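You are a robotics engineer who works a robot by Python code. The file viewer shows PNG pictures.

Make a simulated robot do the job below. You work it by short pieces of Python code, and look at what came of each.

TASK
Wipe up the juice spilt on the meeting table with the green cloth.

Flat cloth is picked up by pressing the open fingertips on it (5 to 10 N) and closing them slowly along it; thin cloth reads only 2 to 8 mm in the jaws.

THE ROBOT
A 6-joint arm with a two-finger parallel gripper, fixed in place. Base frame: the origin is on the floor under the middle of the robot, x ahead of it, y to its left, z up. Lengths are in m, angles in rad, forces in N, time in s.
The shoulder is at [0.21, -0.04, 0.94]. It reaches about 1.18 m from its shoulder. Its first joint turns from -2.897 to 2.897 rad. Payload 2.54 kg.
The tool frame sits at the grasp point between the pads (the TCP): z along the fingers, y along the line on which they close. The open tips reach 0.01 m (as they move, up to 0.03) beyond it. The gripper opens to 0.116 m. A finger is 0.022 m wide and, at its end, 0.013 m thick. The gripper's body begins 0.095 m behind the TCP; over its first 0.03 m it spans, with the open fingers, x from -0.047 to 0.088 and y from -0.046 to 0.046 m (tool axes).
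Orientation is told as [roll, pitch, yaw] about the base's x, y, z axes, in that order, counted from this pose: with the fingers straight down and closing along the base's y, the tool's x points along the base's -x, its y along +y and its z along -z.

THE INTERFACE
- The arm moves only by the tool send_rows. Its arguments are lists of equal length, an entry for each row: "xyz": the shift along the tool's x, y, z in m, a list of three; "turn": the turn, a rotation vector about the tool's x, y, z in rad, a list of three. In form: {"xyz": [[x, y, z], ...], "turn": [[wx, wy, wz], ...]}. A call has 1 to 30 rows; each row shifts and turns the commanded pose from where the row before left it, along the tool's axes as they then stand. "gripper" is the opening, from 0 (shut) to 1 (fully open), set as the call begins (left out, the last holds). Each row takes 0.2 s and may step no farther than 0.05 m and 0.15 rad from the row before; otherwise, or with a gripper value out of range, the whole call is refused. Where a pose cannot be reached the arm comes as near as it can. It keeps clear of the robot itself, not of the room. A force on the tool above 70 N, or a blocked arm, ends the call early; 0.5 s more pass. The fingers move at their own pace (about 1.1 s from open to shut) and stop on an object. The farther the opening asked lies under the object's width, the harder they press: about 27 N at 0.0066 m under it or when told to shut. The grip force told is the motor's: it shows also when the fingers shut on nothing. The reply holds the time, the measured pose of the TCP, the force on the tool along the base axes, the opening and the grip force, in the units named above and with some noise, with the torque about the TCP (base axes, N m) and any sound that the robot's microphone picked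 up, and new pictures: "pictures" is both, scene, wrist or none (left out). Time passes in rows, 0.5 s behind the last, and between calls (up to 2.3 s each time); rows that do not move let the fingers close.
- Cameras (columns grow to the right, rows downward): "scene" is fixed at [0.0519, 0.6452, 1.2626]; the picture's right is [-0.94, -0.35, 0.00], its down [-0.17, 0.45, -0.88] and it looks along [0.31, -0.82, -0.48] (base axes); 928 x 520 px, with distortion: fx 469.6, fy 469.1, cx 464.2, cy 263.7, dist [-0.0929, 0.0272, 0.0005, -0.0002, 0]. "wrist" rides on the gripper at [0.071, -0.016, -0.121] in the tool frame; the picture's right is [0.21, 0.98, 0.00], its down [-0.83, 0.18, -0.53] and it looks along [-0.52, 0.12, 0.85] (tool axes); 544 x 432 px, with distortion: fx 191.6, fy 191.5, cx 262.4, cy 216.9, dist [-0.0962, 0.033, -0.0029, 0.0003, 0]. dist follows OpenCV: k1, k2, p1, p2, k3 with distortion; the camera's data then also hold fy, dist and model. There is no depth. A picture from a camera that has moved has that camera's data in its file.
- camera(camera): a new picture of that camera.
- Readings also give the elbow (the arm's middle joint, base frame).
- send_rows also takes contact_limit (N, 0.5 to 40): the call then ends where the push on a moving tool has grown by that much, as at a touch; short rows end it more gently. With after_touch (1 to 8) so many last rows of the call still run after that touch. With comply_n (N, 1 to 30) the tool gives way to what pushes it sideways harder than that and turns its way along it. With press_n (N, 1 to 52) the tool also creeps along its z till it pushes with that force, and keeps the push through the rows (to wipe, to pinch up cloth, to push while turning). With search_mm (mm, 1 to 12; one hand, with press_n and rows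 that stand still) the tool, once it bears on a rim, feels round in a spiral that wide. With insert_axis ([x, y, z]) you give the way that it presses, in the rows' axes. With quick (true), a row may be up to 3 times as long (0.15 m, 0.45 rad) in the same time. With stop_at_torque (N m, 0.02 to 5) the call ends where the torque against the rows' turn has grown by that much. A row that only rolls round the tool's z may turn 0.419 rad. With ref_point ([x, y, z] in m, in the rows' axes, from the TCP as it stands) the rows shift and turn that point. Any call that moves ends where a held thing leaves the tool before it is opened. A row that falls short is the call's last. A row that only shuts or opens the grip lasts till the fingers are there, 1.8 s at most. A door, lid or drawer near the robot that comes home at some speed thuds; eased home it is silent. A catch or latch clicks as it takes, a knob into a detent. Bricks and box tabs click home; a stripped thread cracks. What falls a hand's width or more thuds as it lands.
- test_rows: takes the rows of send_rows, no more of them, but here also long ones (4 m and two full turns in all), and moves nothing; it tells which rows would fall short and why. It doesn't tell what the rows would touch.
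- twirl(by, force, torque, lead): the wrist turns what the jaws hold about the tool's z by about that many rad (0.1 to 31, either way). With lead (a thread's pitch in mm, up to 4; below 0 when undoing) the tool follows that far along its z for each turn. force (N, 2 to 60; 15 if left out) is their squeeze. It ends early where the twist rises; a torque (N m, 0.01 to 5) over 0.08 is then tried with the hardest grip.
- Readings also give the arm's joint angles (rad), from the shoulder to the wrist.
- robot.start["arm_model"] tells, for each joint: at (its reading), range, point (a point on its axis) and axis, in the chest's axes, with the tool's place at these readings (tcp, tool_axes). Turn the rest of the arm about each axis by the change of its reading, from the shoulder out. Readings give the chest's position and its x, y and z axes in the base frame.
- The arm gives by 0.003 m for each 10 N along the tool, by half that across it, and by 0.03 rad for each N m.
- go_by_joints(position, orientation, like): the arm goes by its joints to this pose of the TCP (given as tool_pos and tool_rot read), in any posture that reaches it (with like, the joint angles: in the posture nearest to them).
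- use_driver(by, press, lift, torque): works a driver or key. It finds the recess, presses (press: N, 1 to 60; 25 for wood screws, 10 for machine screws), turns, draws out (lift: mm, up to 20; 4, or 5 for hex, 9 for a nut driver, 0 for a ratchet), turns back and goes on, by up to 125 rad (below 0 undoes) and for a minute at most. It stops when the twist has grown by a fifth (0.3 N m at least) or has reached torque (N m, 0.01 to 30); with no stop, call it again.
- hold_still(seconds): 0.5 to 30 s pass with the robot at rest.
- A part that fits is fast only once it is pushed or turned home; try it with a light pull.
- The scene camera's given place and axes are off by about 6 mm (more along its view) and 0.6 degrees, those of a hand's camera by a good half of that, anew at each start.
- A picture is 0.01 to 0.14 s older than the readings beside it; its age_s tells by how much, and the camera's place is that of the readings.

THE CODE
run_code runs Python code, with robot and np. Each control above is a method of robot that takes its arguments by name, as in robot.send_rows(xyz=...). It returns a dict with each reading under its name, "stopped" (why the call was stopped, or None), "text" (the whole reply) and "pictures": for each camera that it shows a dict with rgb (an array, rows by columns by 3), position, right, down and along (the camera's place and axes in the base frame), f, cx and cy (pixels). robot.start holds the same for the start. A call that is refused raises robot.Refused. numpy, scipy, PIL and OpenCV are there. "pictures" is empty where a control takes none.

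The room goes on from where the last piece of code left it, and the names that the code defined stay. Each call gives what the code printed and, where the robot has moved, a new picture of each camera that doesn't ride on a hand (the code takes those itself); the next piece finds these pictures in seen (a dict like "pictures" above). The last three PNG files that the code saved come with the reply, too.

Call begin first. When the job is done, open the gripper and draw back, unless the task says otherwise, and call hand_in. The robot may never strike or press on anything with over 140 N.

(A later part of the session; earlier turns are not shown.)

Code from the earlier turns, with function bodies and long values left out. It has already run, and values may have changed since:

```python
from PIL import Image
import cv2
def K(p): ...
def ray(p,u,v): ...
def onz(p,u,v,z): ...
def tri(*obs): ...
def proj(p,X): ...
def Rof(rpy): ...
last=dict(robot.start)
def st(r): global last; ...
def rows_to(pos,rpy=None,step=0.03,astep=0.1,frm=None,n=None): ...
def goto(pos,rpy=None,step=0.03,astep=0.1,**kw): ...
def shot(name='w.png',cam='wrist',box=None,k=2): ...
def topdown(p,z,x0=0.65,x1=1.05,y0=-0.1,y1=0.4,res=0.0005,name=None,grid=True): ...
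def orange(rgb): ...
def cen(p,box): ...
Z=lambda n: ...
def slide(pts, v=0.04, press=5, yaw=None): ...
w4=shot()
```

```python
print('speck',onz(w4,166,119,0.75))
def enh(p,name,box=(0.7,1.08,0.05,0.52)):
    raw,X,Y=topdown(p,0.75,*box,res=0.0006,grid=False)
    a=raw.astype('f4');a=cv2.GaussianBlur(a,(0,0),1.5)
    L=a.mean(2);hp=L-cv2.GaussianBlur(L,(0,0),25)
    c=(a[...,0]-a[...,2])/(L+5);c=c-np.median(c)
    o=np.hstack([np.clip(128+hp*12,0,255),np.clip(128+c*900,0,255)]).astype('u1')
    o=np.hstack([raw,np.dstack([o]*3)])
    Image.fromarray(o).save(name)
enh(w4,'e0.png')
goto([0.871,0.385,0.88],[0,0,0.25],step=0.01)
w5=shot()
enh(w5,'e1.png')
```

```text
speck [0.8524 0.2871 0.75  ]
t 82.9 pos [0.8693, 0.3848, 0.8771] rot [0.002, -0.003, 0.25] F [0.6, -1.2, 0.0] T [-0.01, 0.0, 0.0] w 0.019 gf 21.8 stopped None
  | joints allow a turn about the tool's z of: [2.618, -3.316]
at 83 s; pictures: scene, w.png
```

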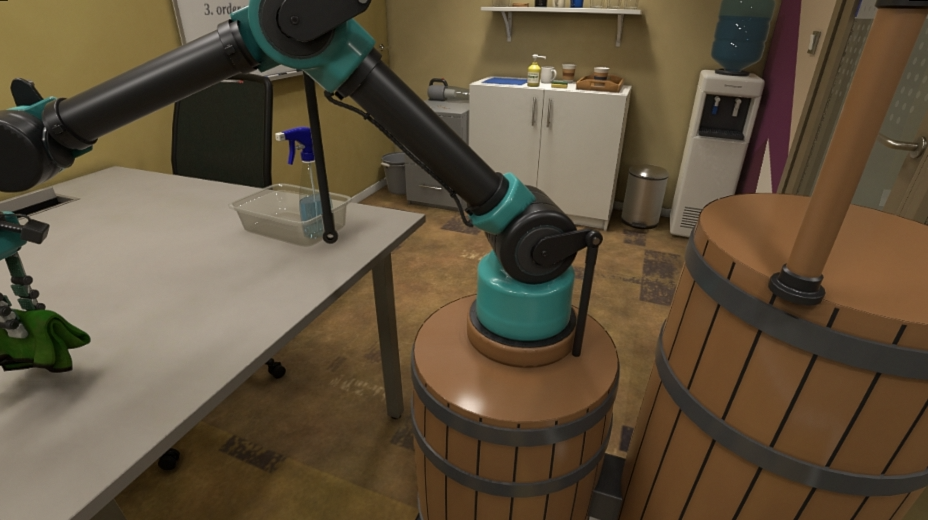

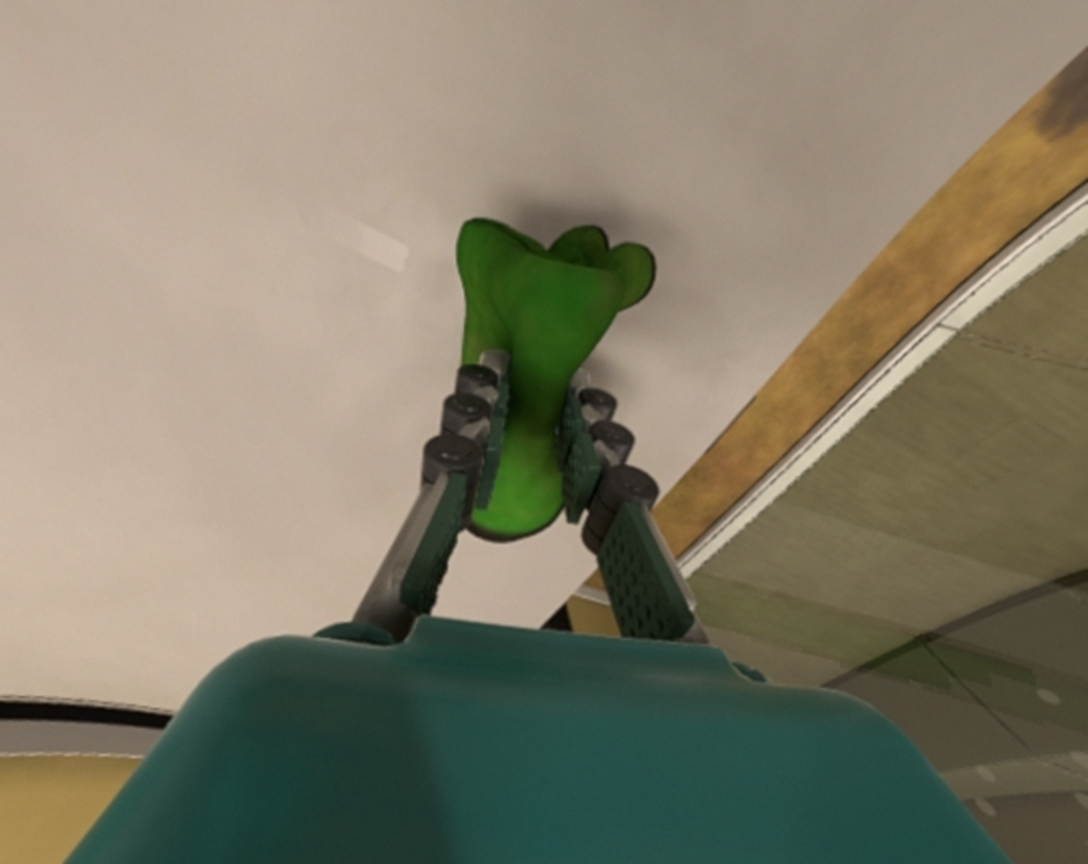

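View /workdir/runs/start0/e1.png

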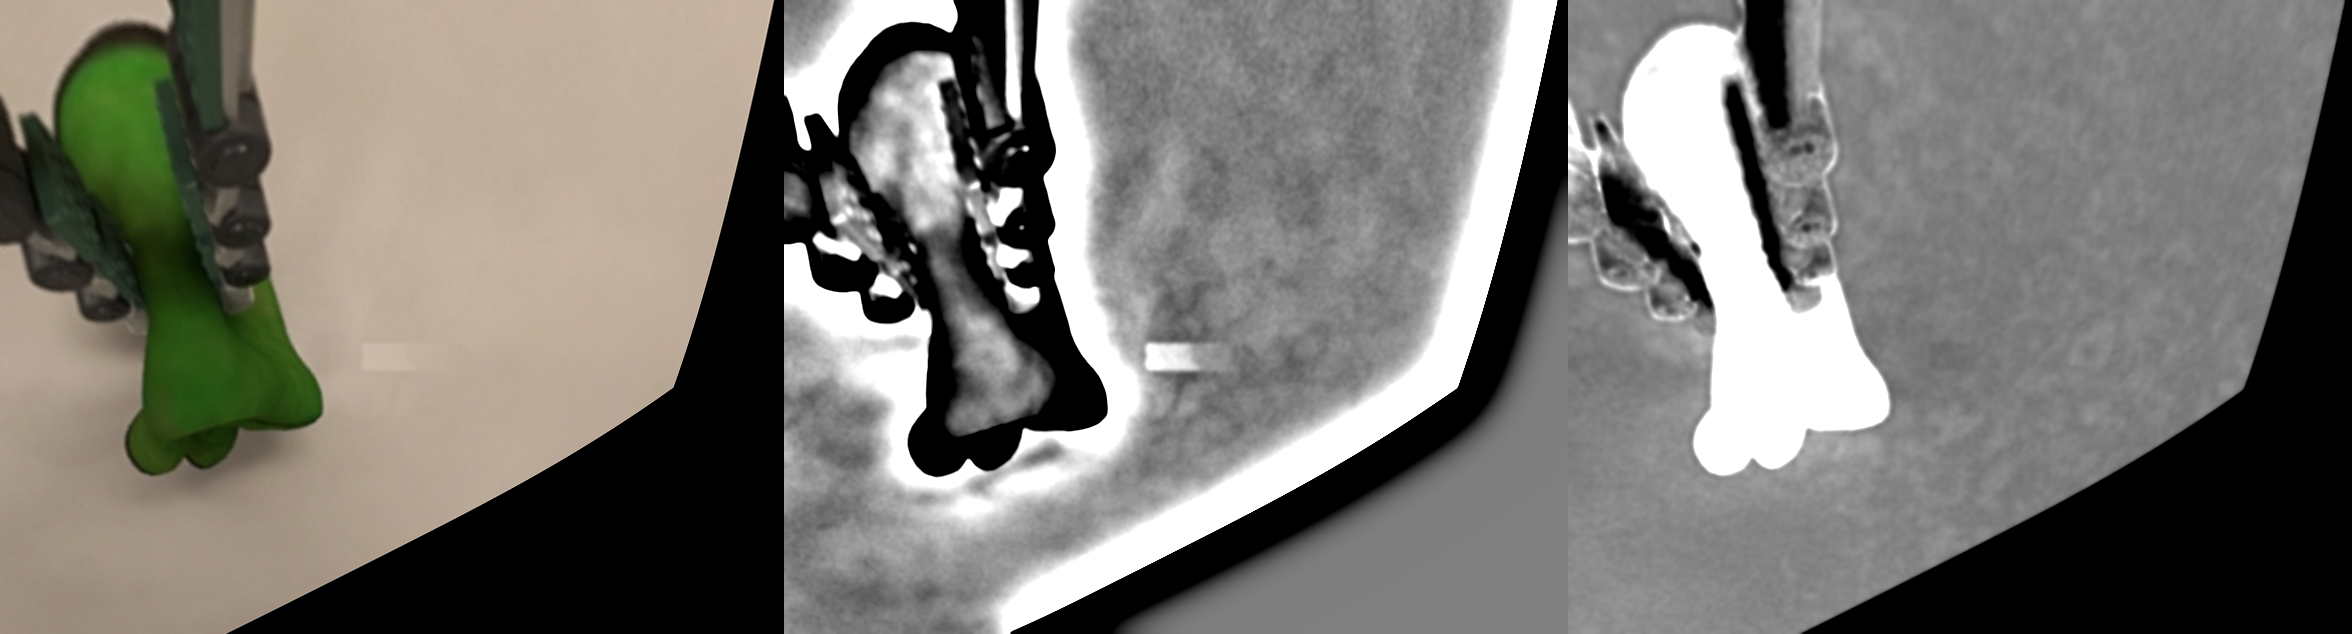

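View /workdir/runs/start0/e0.png

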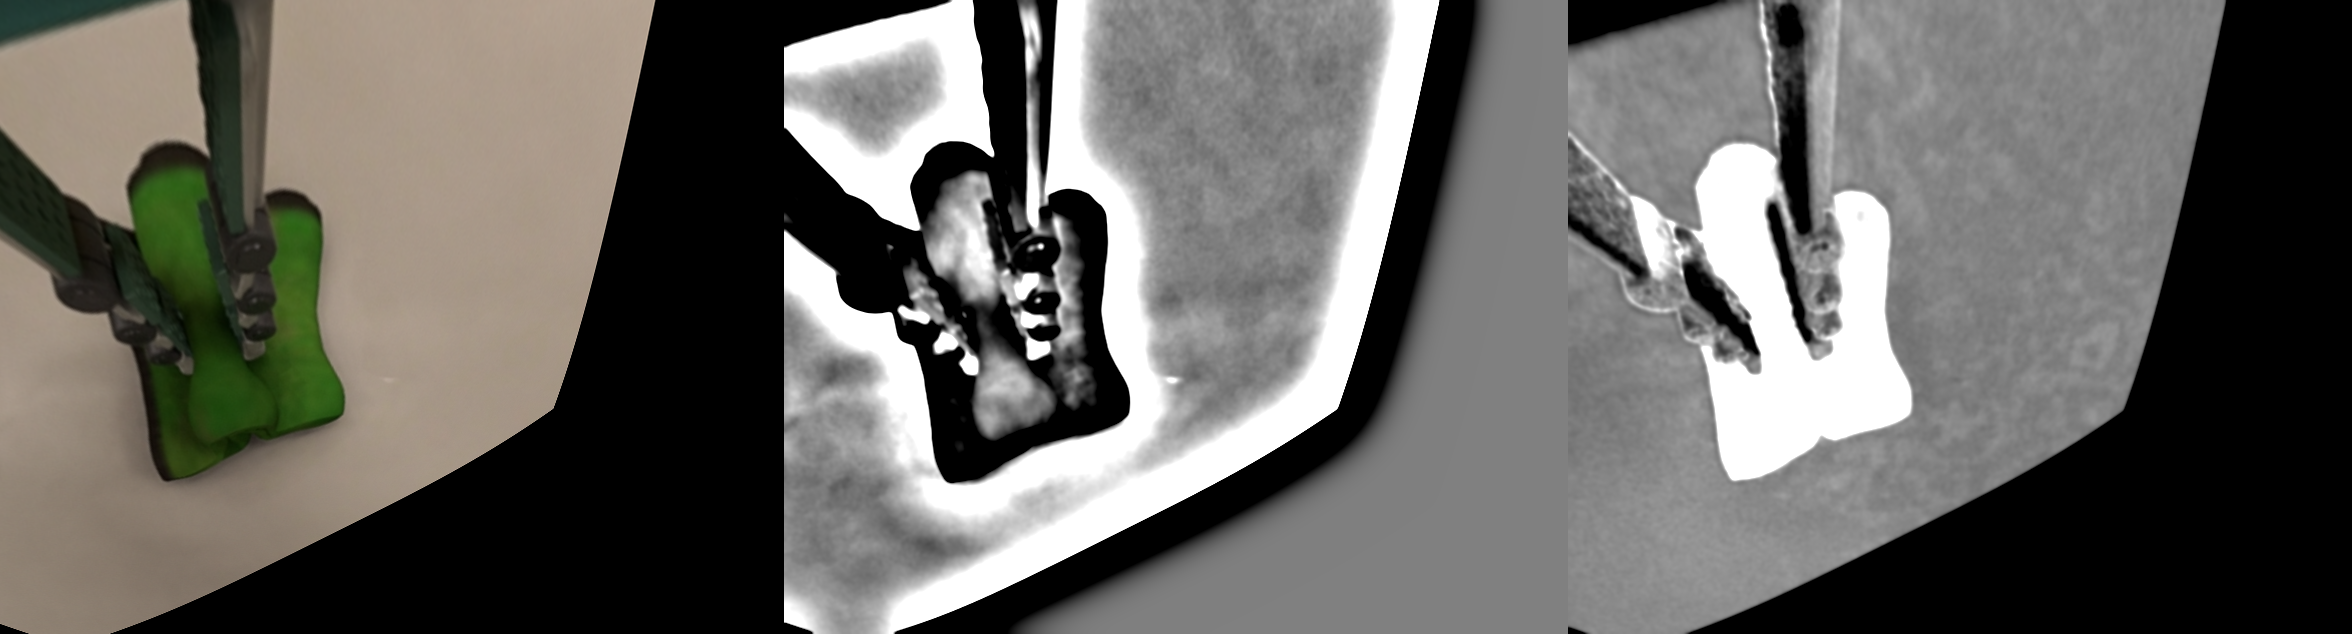

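```python
goto([0.871,0.375,0.83],[0,0,0.25],step=0.01)
goto([0.871,0.375,0.80],[0,0,0.25],step=0.003,contact_limit=8)
st(robot.send_rows(**Z(6),press_n=7))
w4=shot()
s1=shot('s.png','scene',(0,260,240,440),5)
```

```text
t 85.4 pos [0.8725, 0.3743, 0.8286] rot [0.001, 0.007, 0.25] F [0.3, -1.0, -0.8] T [0.01, 0.01, 0.01] w 0.019 gf 21.7 stopped None
  | joints allow a turn about the tool's z of: [2.618, -3.316]
t 88.0 pos [0.8707, 0.3753, 0.8088] rot [0.003, -0.004, 0.251] F [-0.2, 1.0, 4.9] T [-0.01, 0.04, 0.03] w 0.019 gf 21.9 stopped stopped in row 10: the force on the tool changed by as much as was asked; the commanded pose now lies on the row's line, as far along as the tool got
  | joints allow a turn about the tool's z of: [2.618, -3.316]
  | stopped in row 10: the force on the tool changed by as much as was asked; the commanded pose now lies on the row's line, as far along as the tool got
t 89.3 pos [0.8702, 0.3753, 0.8082] rot [0.003, -0.004, 0.251] F [0.7, 1.4, 6.7] T [0.08, -0.02, 0.02] w 0.0188 gf 21.1 stopped None
  | mean force: [0.4, 0.75, 5.72]
  | joints allow a turn about the tool's z of: [2.618, -3.316]
at 89 s; pictures: scene, w.png, s.png
```

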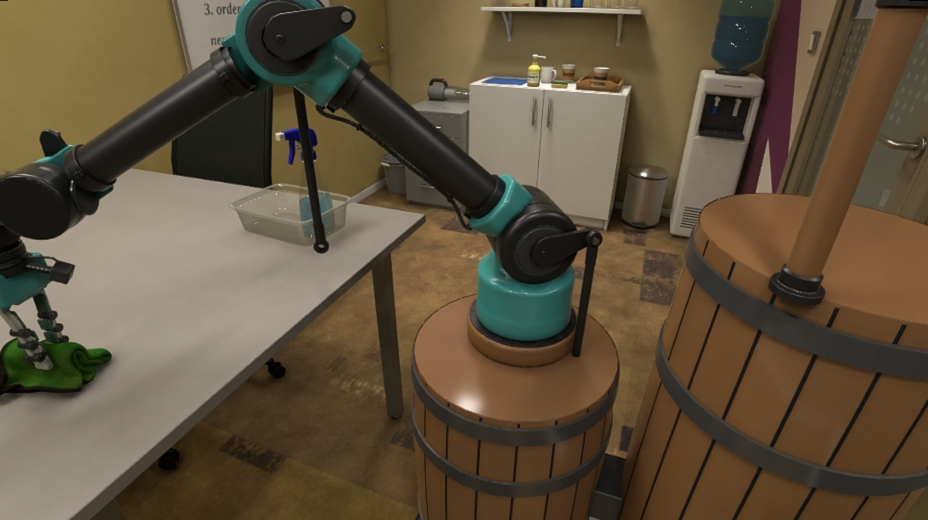

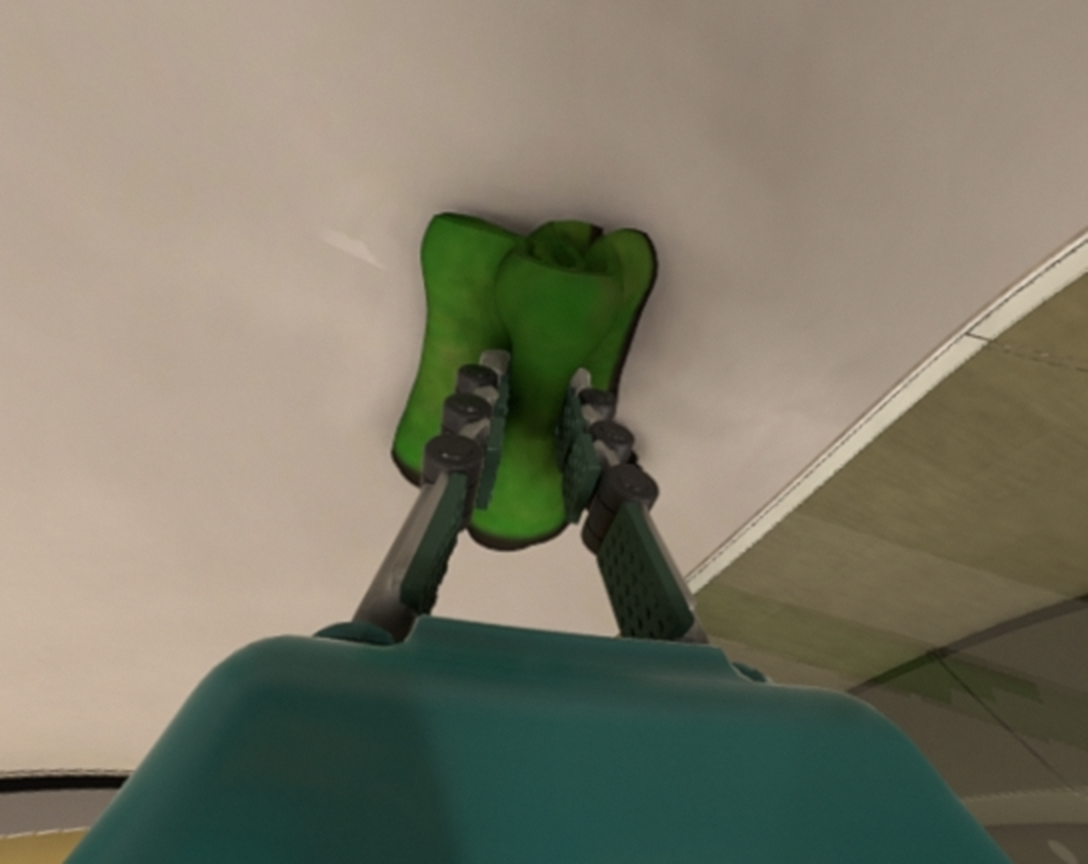

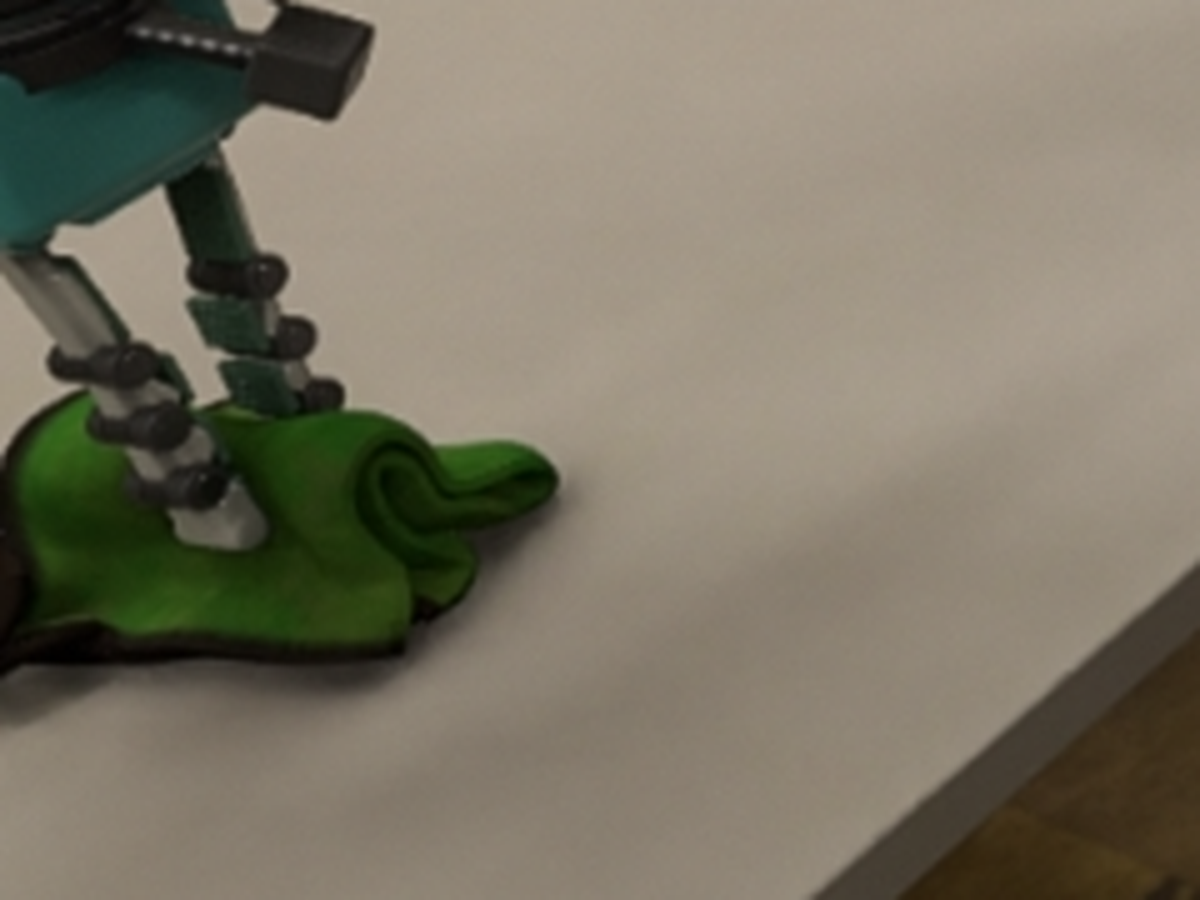

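```python
goto([0.871,0.375,0.826],[0,0,0.25],step=0.005)
goto([0.880,0.335,0.820],[0,0,0.25],step=0.005)
w4=shot('w0.png',k=1.5)
s1=shot('s0.png','scene',(0,240,240,420),4)
```

```text
t 90.4 pos [0.873, 0.3754, 0.8235] rot [0.003, -0.002, 0.251] F [-0.4, 0.4, -0.9] T [0.01, 0.01, -0.02] w 0.0192 gf 21.8 stopped None
  | joints allow a turn about the tool's z of: [2.618, -3.316]
t 92.6 pos [0.8783, 0.335, 0.8198] rot [-0.003, 0.0, 0.252] F [-0.4, 0.3, -0.3] T [0.06, -0.04, 0.02] w 0.0192 gf 21.2 stopped None
  | joints allow a turn about the tool's z of: [2.618, -3.142]
at 93 s; pictures: scene, w0.png, s0.png
```

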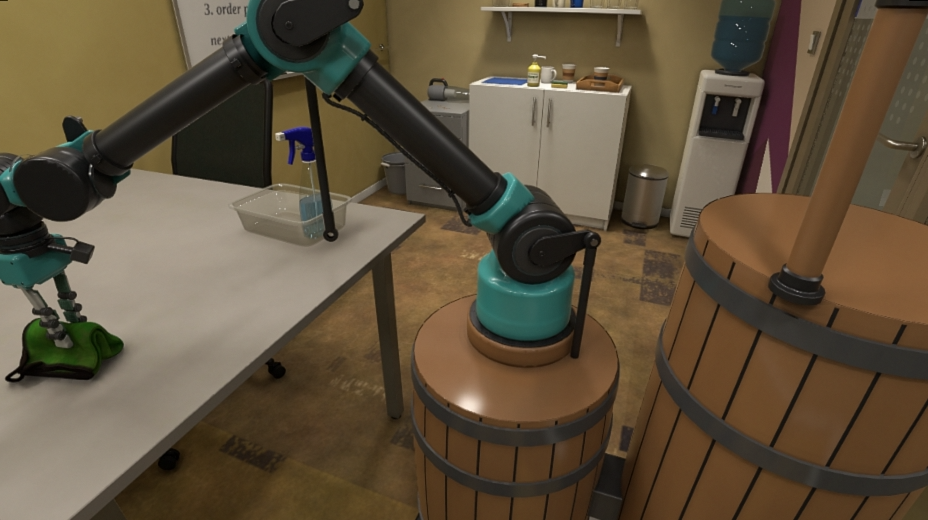

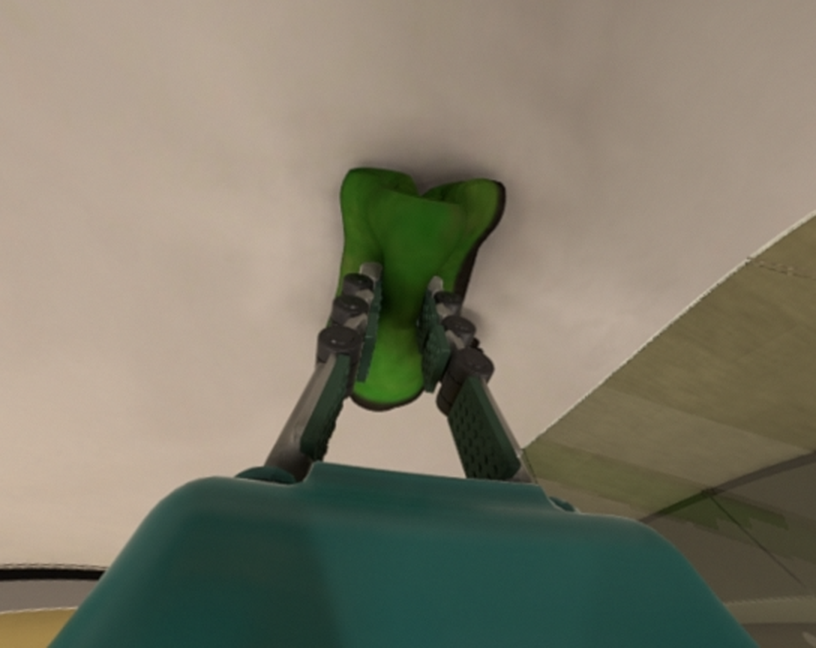

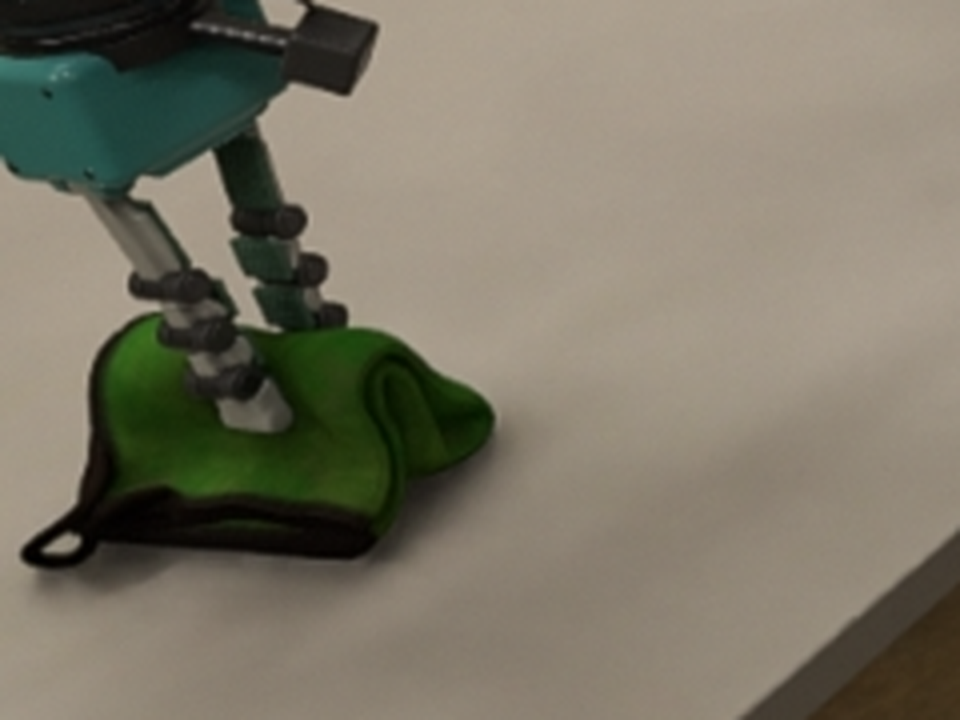

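```python
goto([0.876,0.348,0.813],[0,0,0.25],step=0.004)
goto([0.876,0.350,0.799],[0,0,0.25],step=0.003)
st(robot.send_rows(**Z(6),press_n=7))
w4=shot('w0.png',k=1.5)
s1=shot('s0.png','scene',(0,240,240,420),4)
```

```text
t 93.7 pos [0.8751, 0.3482, 0.813] rot [-0.004, 0.001, 0.244] F [-0.6, -0.1, 0.1] T [-0.08, -0.01, 0.03] w 0.0192 gf 21.6 stopped None
  | joints allow a turn about the tool's z of: [2.618, -3.142]
t 95.0 pos [0.8771, 0.3497, 0.8015] rot [0.003, -0.003, 0.25] F [2.7, 0.7, 7.7] T [-0.04, -0.11, -0.07] w 0.0187 gf 21.7 stopped None
  | joints allow a turn about the tool's z of: [2.618, -3.142]
t 96.4 pos [0.8771, 0.3497, 0.8016] rot [0.003, -0.003, 0.25] F [2.1, -0.6, 6.6] T [-0.04, -0.09, -0.03] w 0.0187 gf 21.5 stopped None
  | mean force: [2.24, 0.15, 7.5]
  | joints allow a turn about the tool's z of: [2.618, -3.142]
at 96 s; pictures: scene, w0.png, s0.png
```

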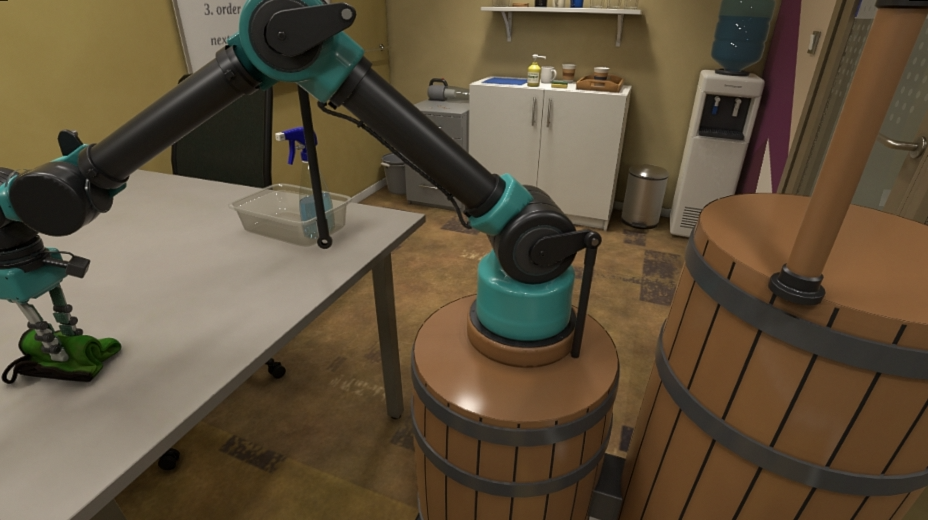

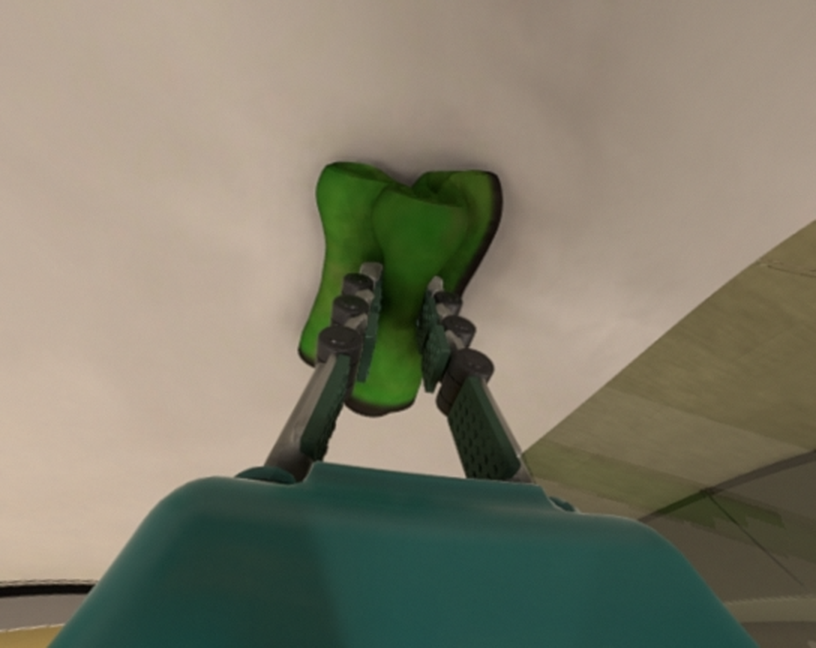

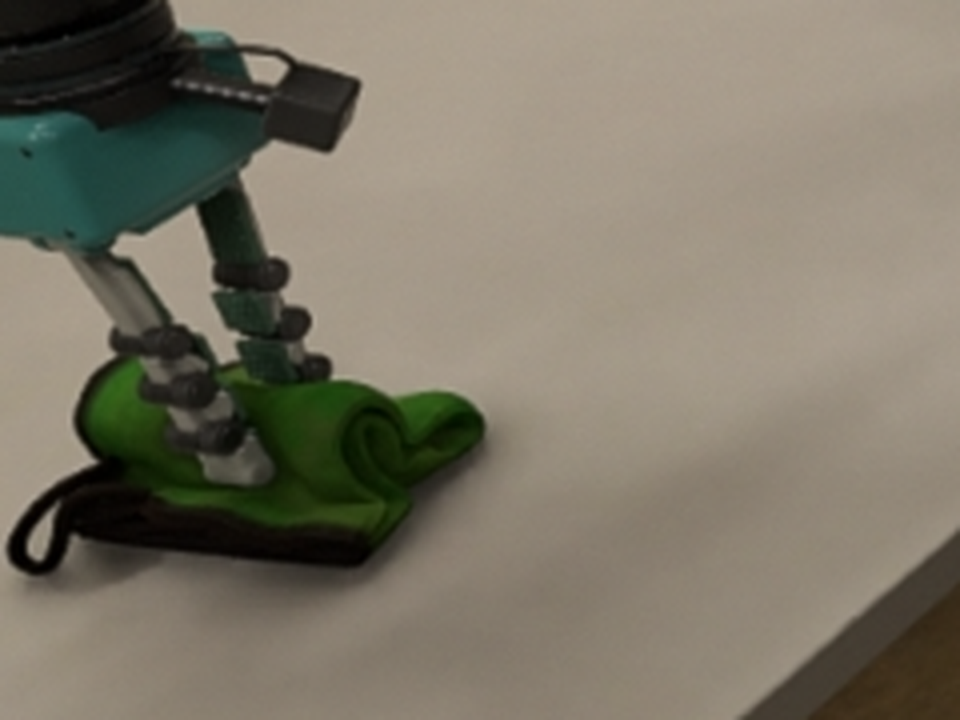

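```python
import io,contextlib
def quiet(f,*a,**k):
    b=io.StringIO()
    with contextlib.redirect_stdout(b): r=f(*a,**k)
    print('\n'.join(l for l in b.getvalue().split('\n') if l and 'joints allow' not in l))
    return r
quiet(slide,[(0.85,0.34),(0.85,0.21),(0.87,0.21),(0.87,0.34),(0.89,0.34),(0.89,0.21),(0.91,0.21),(0.91,0.34),(0.93,0.34),(0.93,0.21),(0.885,0.19),(0.885,0.30),(0.871,0.375)],v=0.03,press=8)
w4=shot('w0.png',k=2)
s1=shot('s0.png','scene',(0,240,240,420),4)
```

```text
t 102.9 pos [0.8634, 0.2107, 0.7981] rot [0.006, 0.003, 0.252] F [-2.6, -1.5, 8.2] T [-0.08, 0.07, -0.01] w 0.0187 gf 21.2 stopped None
t 109.3 pos [0.8884, 0.3235, 0.7978] rot [0.009, -0.002, 0.251] F [-0.3, 2.8, 7.9] T [0.09, -0.08, 0.01] w 0.0187 gf 21.2 stopped None
t 115.8 pos [0.909, 0.2516, 0.7973] rot [-0.002, 0.0, 0.25] F [1.4, -3.1, 7.5] T [-0.14, -0.05, -0.08] w 0.0187 gf 21.5 stopped None
t 122.3 pos [0.9282, 0.2788, 0.7976] rot [0.011, -0.002, 0.252] F [0.2, 3.1, 7.6] T [0.11, -0.05, -0.03] w 0.0187 gf 21.3 stopped None
t 128.8 pos [0.8819, 0.2482, 0.7983] rot [-0.001, -0.002, 0.248] F [0.3, -2.1, 8.7] T [-0.16, -0.06, -0.06] w 0.0187 gf 21.7 stopped None
t 133.6 pos [0.8693, 0.3765, 0.7984] rot [-0.002, -0.002, 0.248] F [0.4, -3.0, 8.1] T [-0.16, -0.04, -0.12] w 0.0187 gf 21.3 stopped None
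at 134 s; pictures: scene, w0.png, s0.png
```

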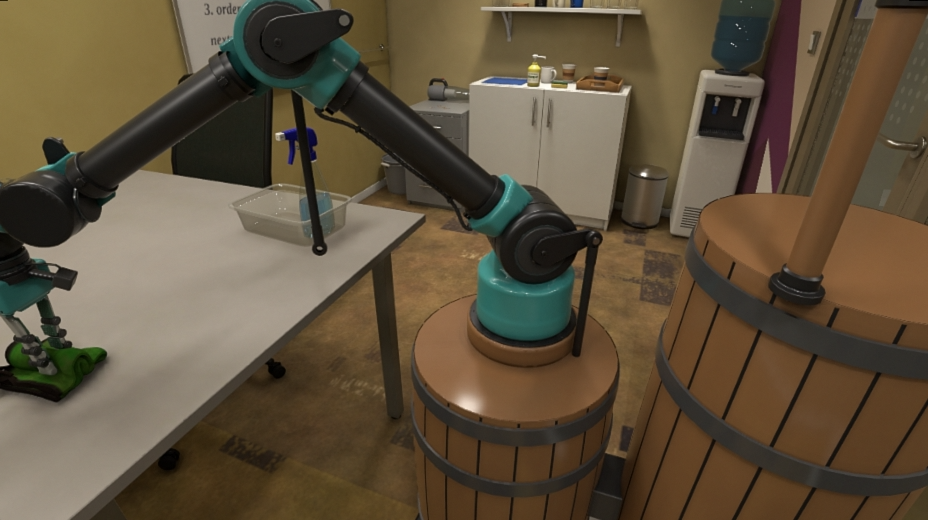

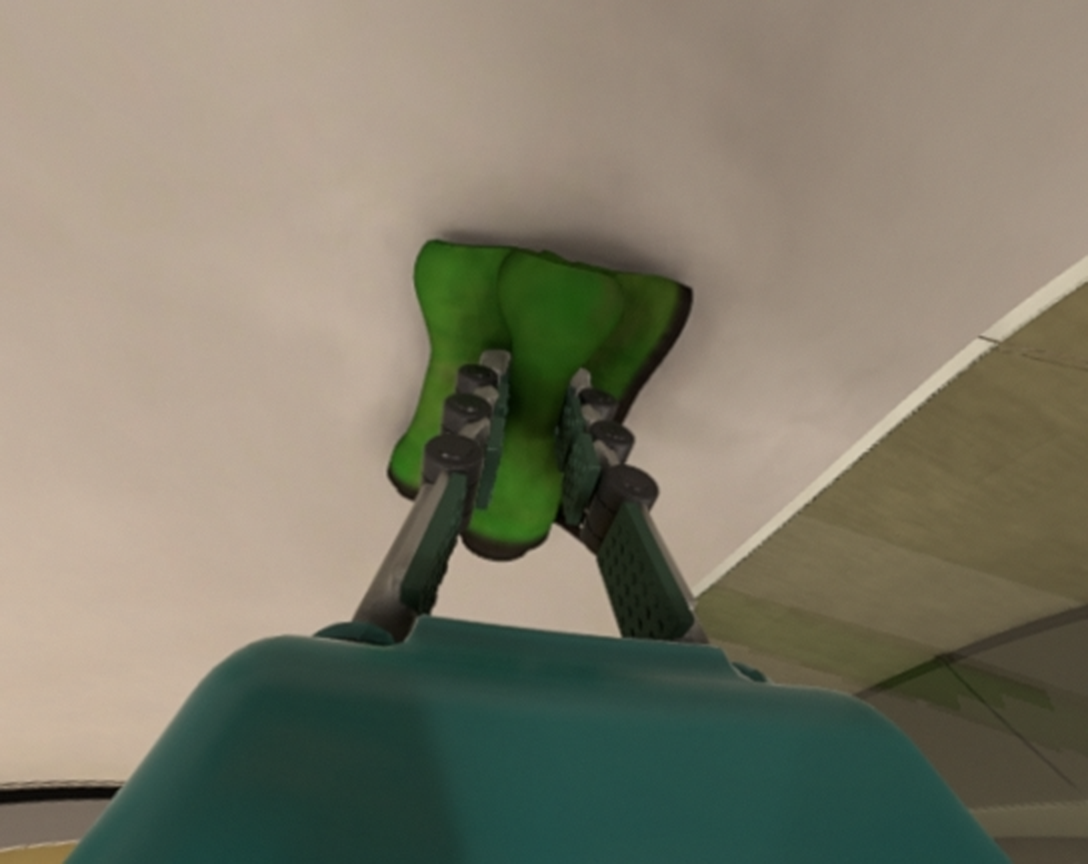

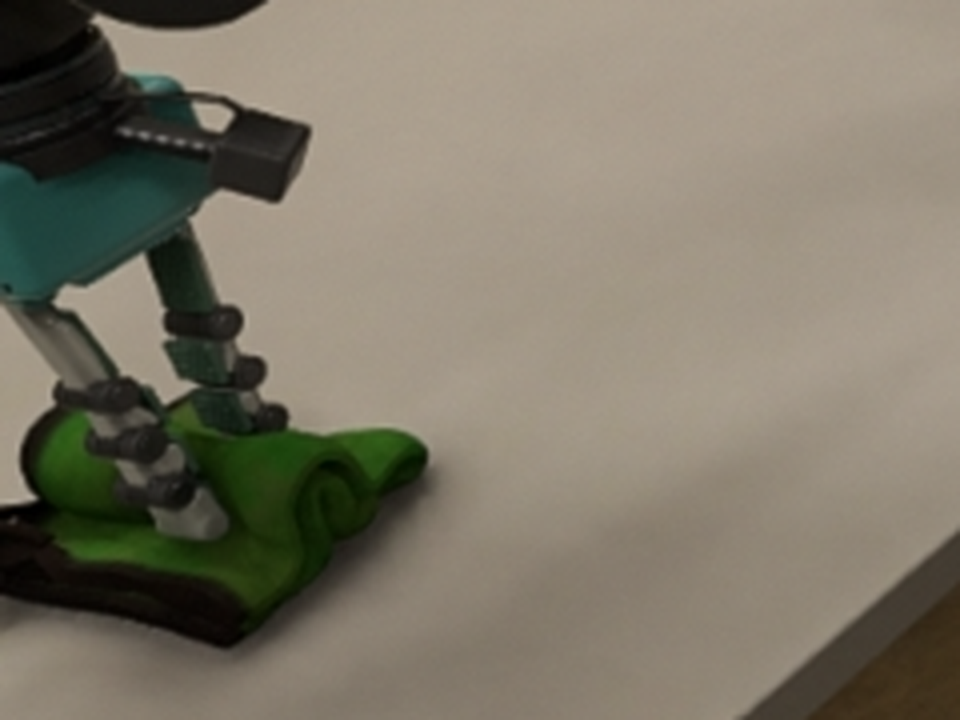

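```python
quiet(slide,[(0.895,0.30),(0.895,0.22)],v=0.03,press=7)
quiet(slide,[(0.851,0.090)],v=0.04,press=3)
w4=shot('w0.png',k=2)
s1=shot('s0.png','scene',(40,200,280,380),4)
```

```text
t 139.7 pos [0.8941, 0.2227, 0.797] rot [0.011, -0.002, 0.252] F [-0.1, 2.9, 8.0] T [0.07, 0.0, -0.01] w 0.0187 gf 21.5 stopped None
t 143.8 pos [0.8497, 0.09, 0.7989] rot [0.006, -0.003, 0.25] F [-0.2, 2.1, 1.0] T [0.05, 0.01, -0.07] w 0.0187 gf 21.1 stopped None
at 144 s; pictures: scene, w0.png, s0.png
```

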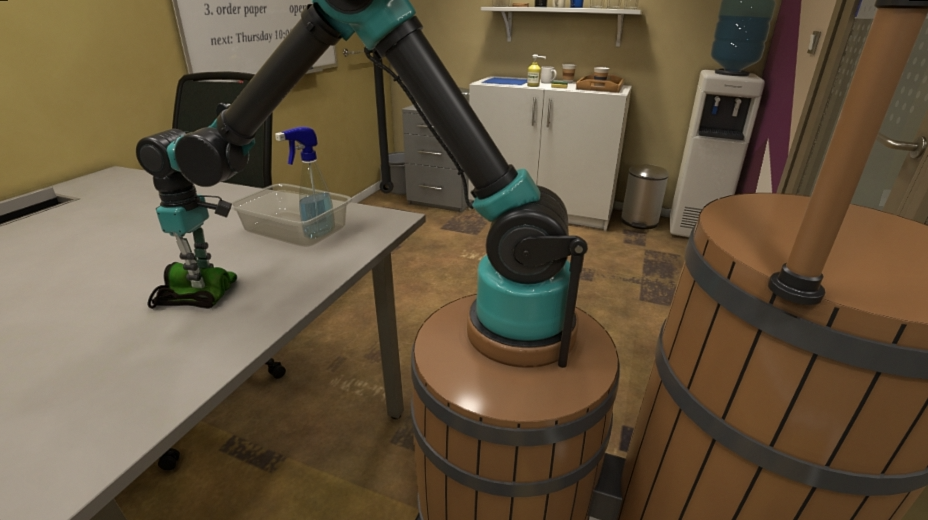

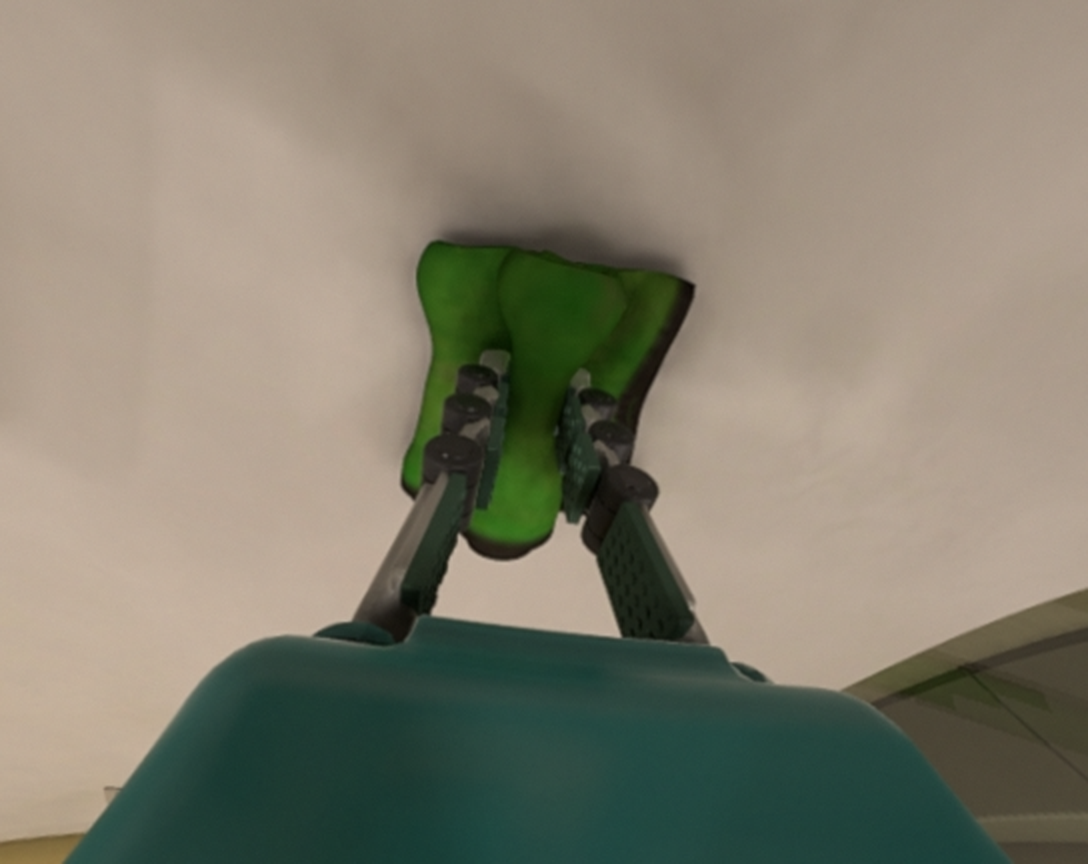

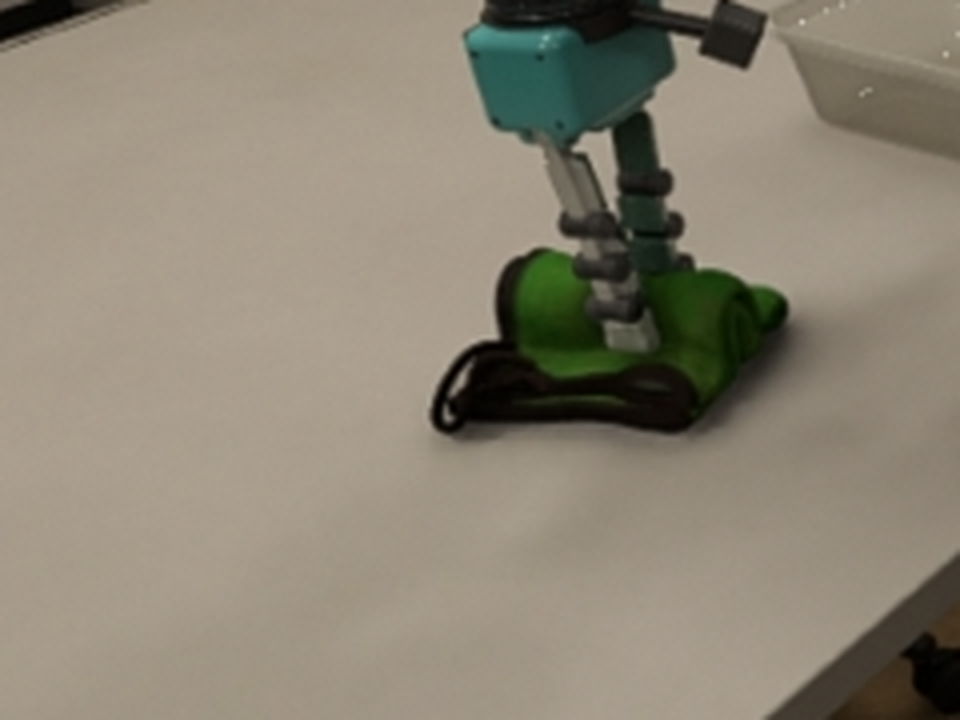

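```python
for g in [0.22,0.30,0.38,0.46,0.54,0.62,0.70]:
    r=quiet(st,robot.send_rows(**Z(4),press_n=4,gripper=g))
quiet(goto,[0.85,0.09,0.87],[0,0,0.25],step=0.01)
w4=shot('w0.png',k=2)
s1=shot('s0.png','scene',(40,200,280,380),4)
```

```text
t 145.0 pos [0.8501, 0.0892, 0.7994] rot [0.006, -0.002, 0.25] F [-0.2, 0.7, 1.7] T [0.05, 0.02, -0.01] w 0.0265 gf 3.7 stopped None
  | mean force: [-0.48, -0.25, 2.29]
t 146.4 pos [0.85, 0.0879, 0.7975] rot [-0.001, -0.001, 0.249] F [-0.8, 0.0, 2.8] T [-0.04, 0.04, -0.01] w 0.0344 gf 0.9 stopped None
  | mean force: [-0.08, -0.18, 2.49]
t 147.7 pos [0.8484, 0.0887, 0.7959] rot [0.004, 0.005, 0.25] F [-0.9, -0.5, 3.3] T [-0.12, -0.01, -0.04] w 0.0443 gf 0.0 stopped None
  | mean force: [-0.16, 0.06, 3.07]
t 149.1 pos [0.8486, 0.0886, 0.7954] rot [0.001, 0.006, 0.248] F [0.0, 0.4, 1.6] T [-0.09, 0.02, -0.01] w 0.0535 gf 0.0 stopped None
  | mean force: [-0.73, 0.2, 2.54]
t 150.5 pos [0.85, 0.0883, 0.7947] rot [0.0, -0.003, 0.248] F [1.2, 0.3, 3.0] T [-0.04, -0.06, 0.03] w 0.063 gf 0.4 stopped None
  | mean force: [-0.24, 0.66, 2.67]
t 152.0 pos [0.8502, 0.0886, 0.7934] rot [-0.002, -0.003, 0.249] F [0.0, 0.0, 2.6] T [-0.07, -0.05, -0.02] w 0.0721 gf 0.4 stopped None
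  | mean force: [-0.23, 0.06, 2.73]
t 153.2 pos [0.8506, 0.0891, 0.7916] rot [-0.003, -0.001, 0.25] F [-0.1, 0.6, 1.9] T [-0.06, -0.07, 0.01] w 0.0815 gf 0.1 stopped None
  | mean force: [0.58, 0.32, 2.03]
t 155.7 pos [0.8494, 0.0893, 0.8682] rot [0.007, -0.001, 0.25] F [-0.4, -0.2, 0.5] T [-0.01, -0.01, -0.01] w 0.0806 gf 0.0 stopped None
at 156 s; pictures: scene, w0.png, s0.png
```

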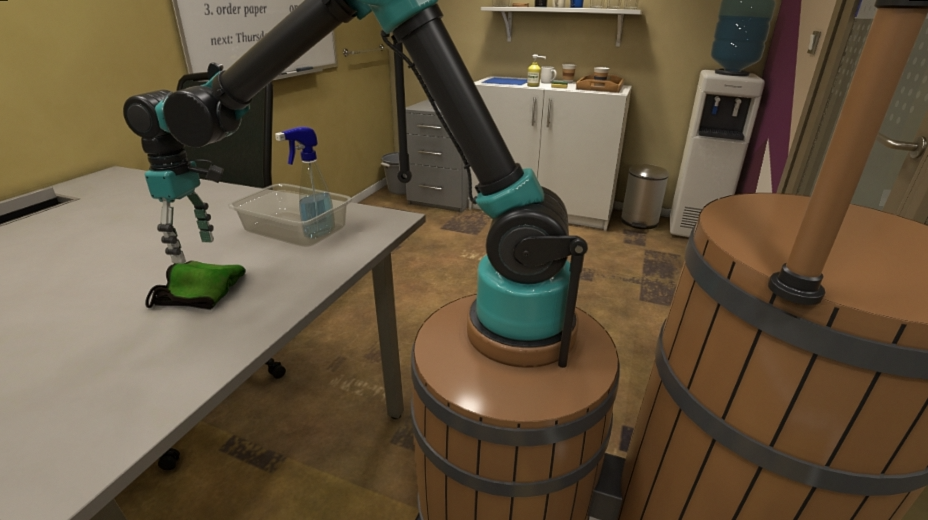

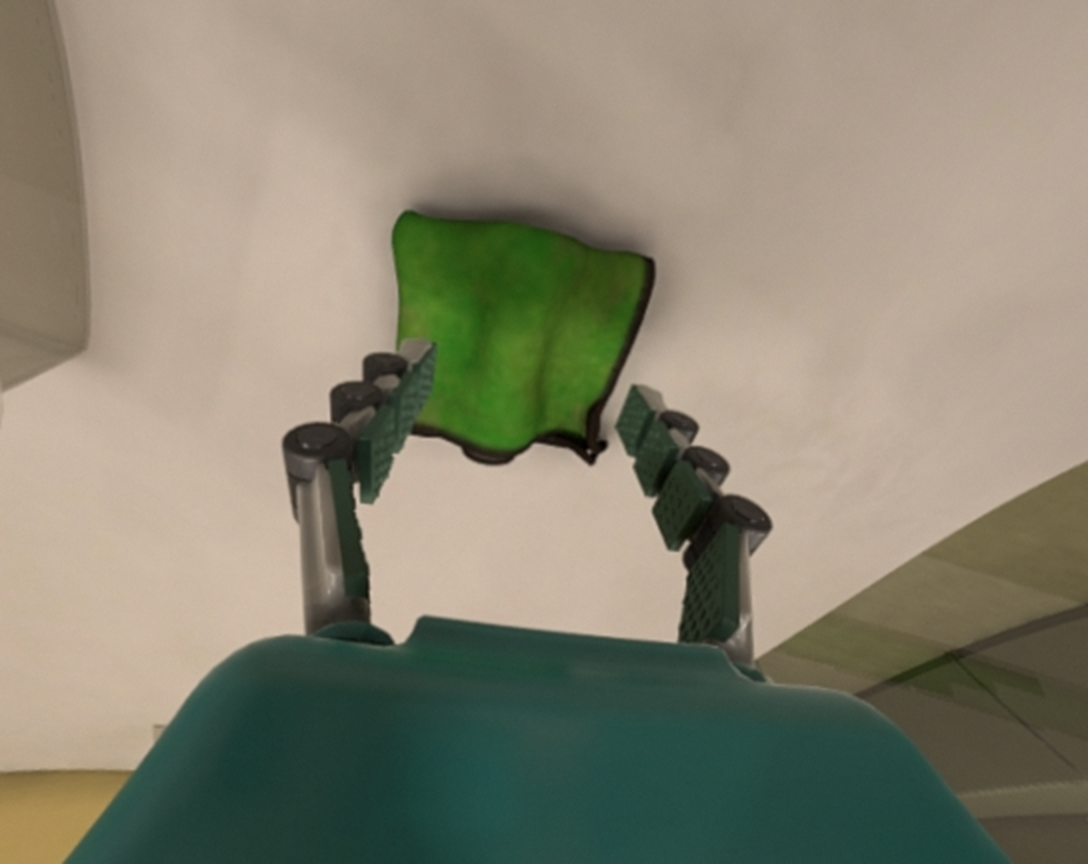

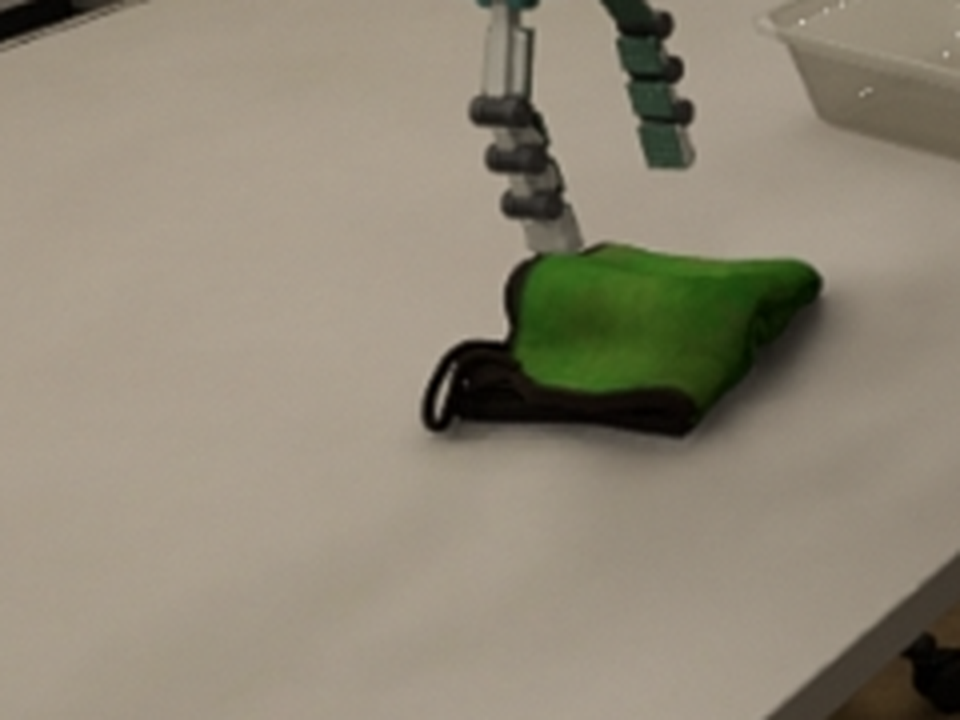

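```python
scan=[]
with contextlib.redirect_stdout(io.StringIO()):
    goto([0.85,0.2,0.88],[0,0,0.25],gripper=1.0)
    for j,y in enumerate([0.32,0.385,0.45]):
        xs=np.arange(0.825,0.965,0.017)
        for x in (xs if j%2==0 else xs[::-1]):
            r=goto([x,y,0.877],[0,0,0.25])
            scan.append(robot.camera(camera='wrist')['pictures']['wrist'])
print(last['tool_pos'],len(scan))
def tile(p):
    c=np.array(p['position'])
    # glint offset from camera, as seen in w5
    g=c[:2]+(np.array([0.866,0.285])-np.array(w5['position'])[:2])
    raw,X,Y=topdown(p,0.75,g[0]-0.04,g[0]+0.04-1e-6,g[1]-0.075,g[1]+0.065-1e-6,res=0.0005,grid=False)
    L=cv2.GaussianBlur(raw.astype('f4').mean(2),(0,0),1.2);hp=L-np.median(L)
    t=np.clip(128+hp*7,0,255).astype('u1')[:160,:280].copy()
    cv2.putText(t,'%.3f %.3f'%tuple(g),(2,12),0,0.4,0)
    return np.pad(t,2)
T=[tile(p) for p in scan]+[tile(w5)]
while len(T)%5:T.append(T[0]*0)
Image.fromarray(np.vstack([np.hstack(T[i:i+5]) for i in range(0,len(T),5)])).save('scan.png')
```

```text
[0.9606, 0.4507, 0.8779] 27
at 178 s; pictures: scene, scan.png
```

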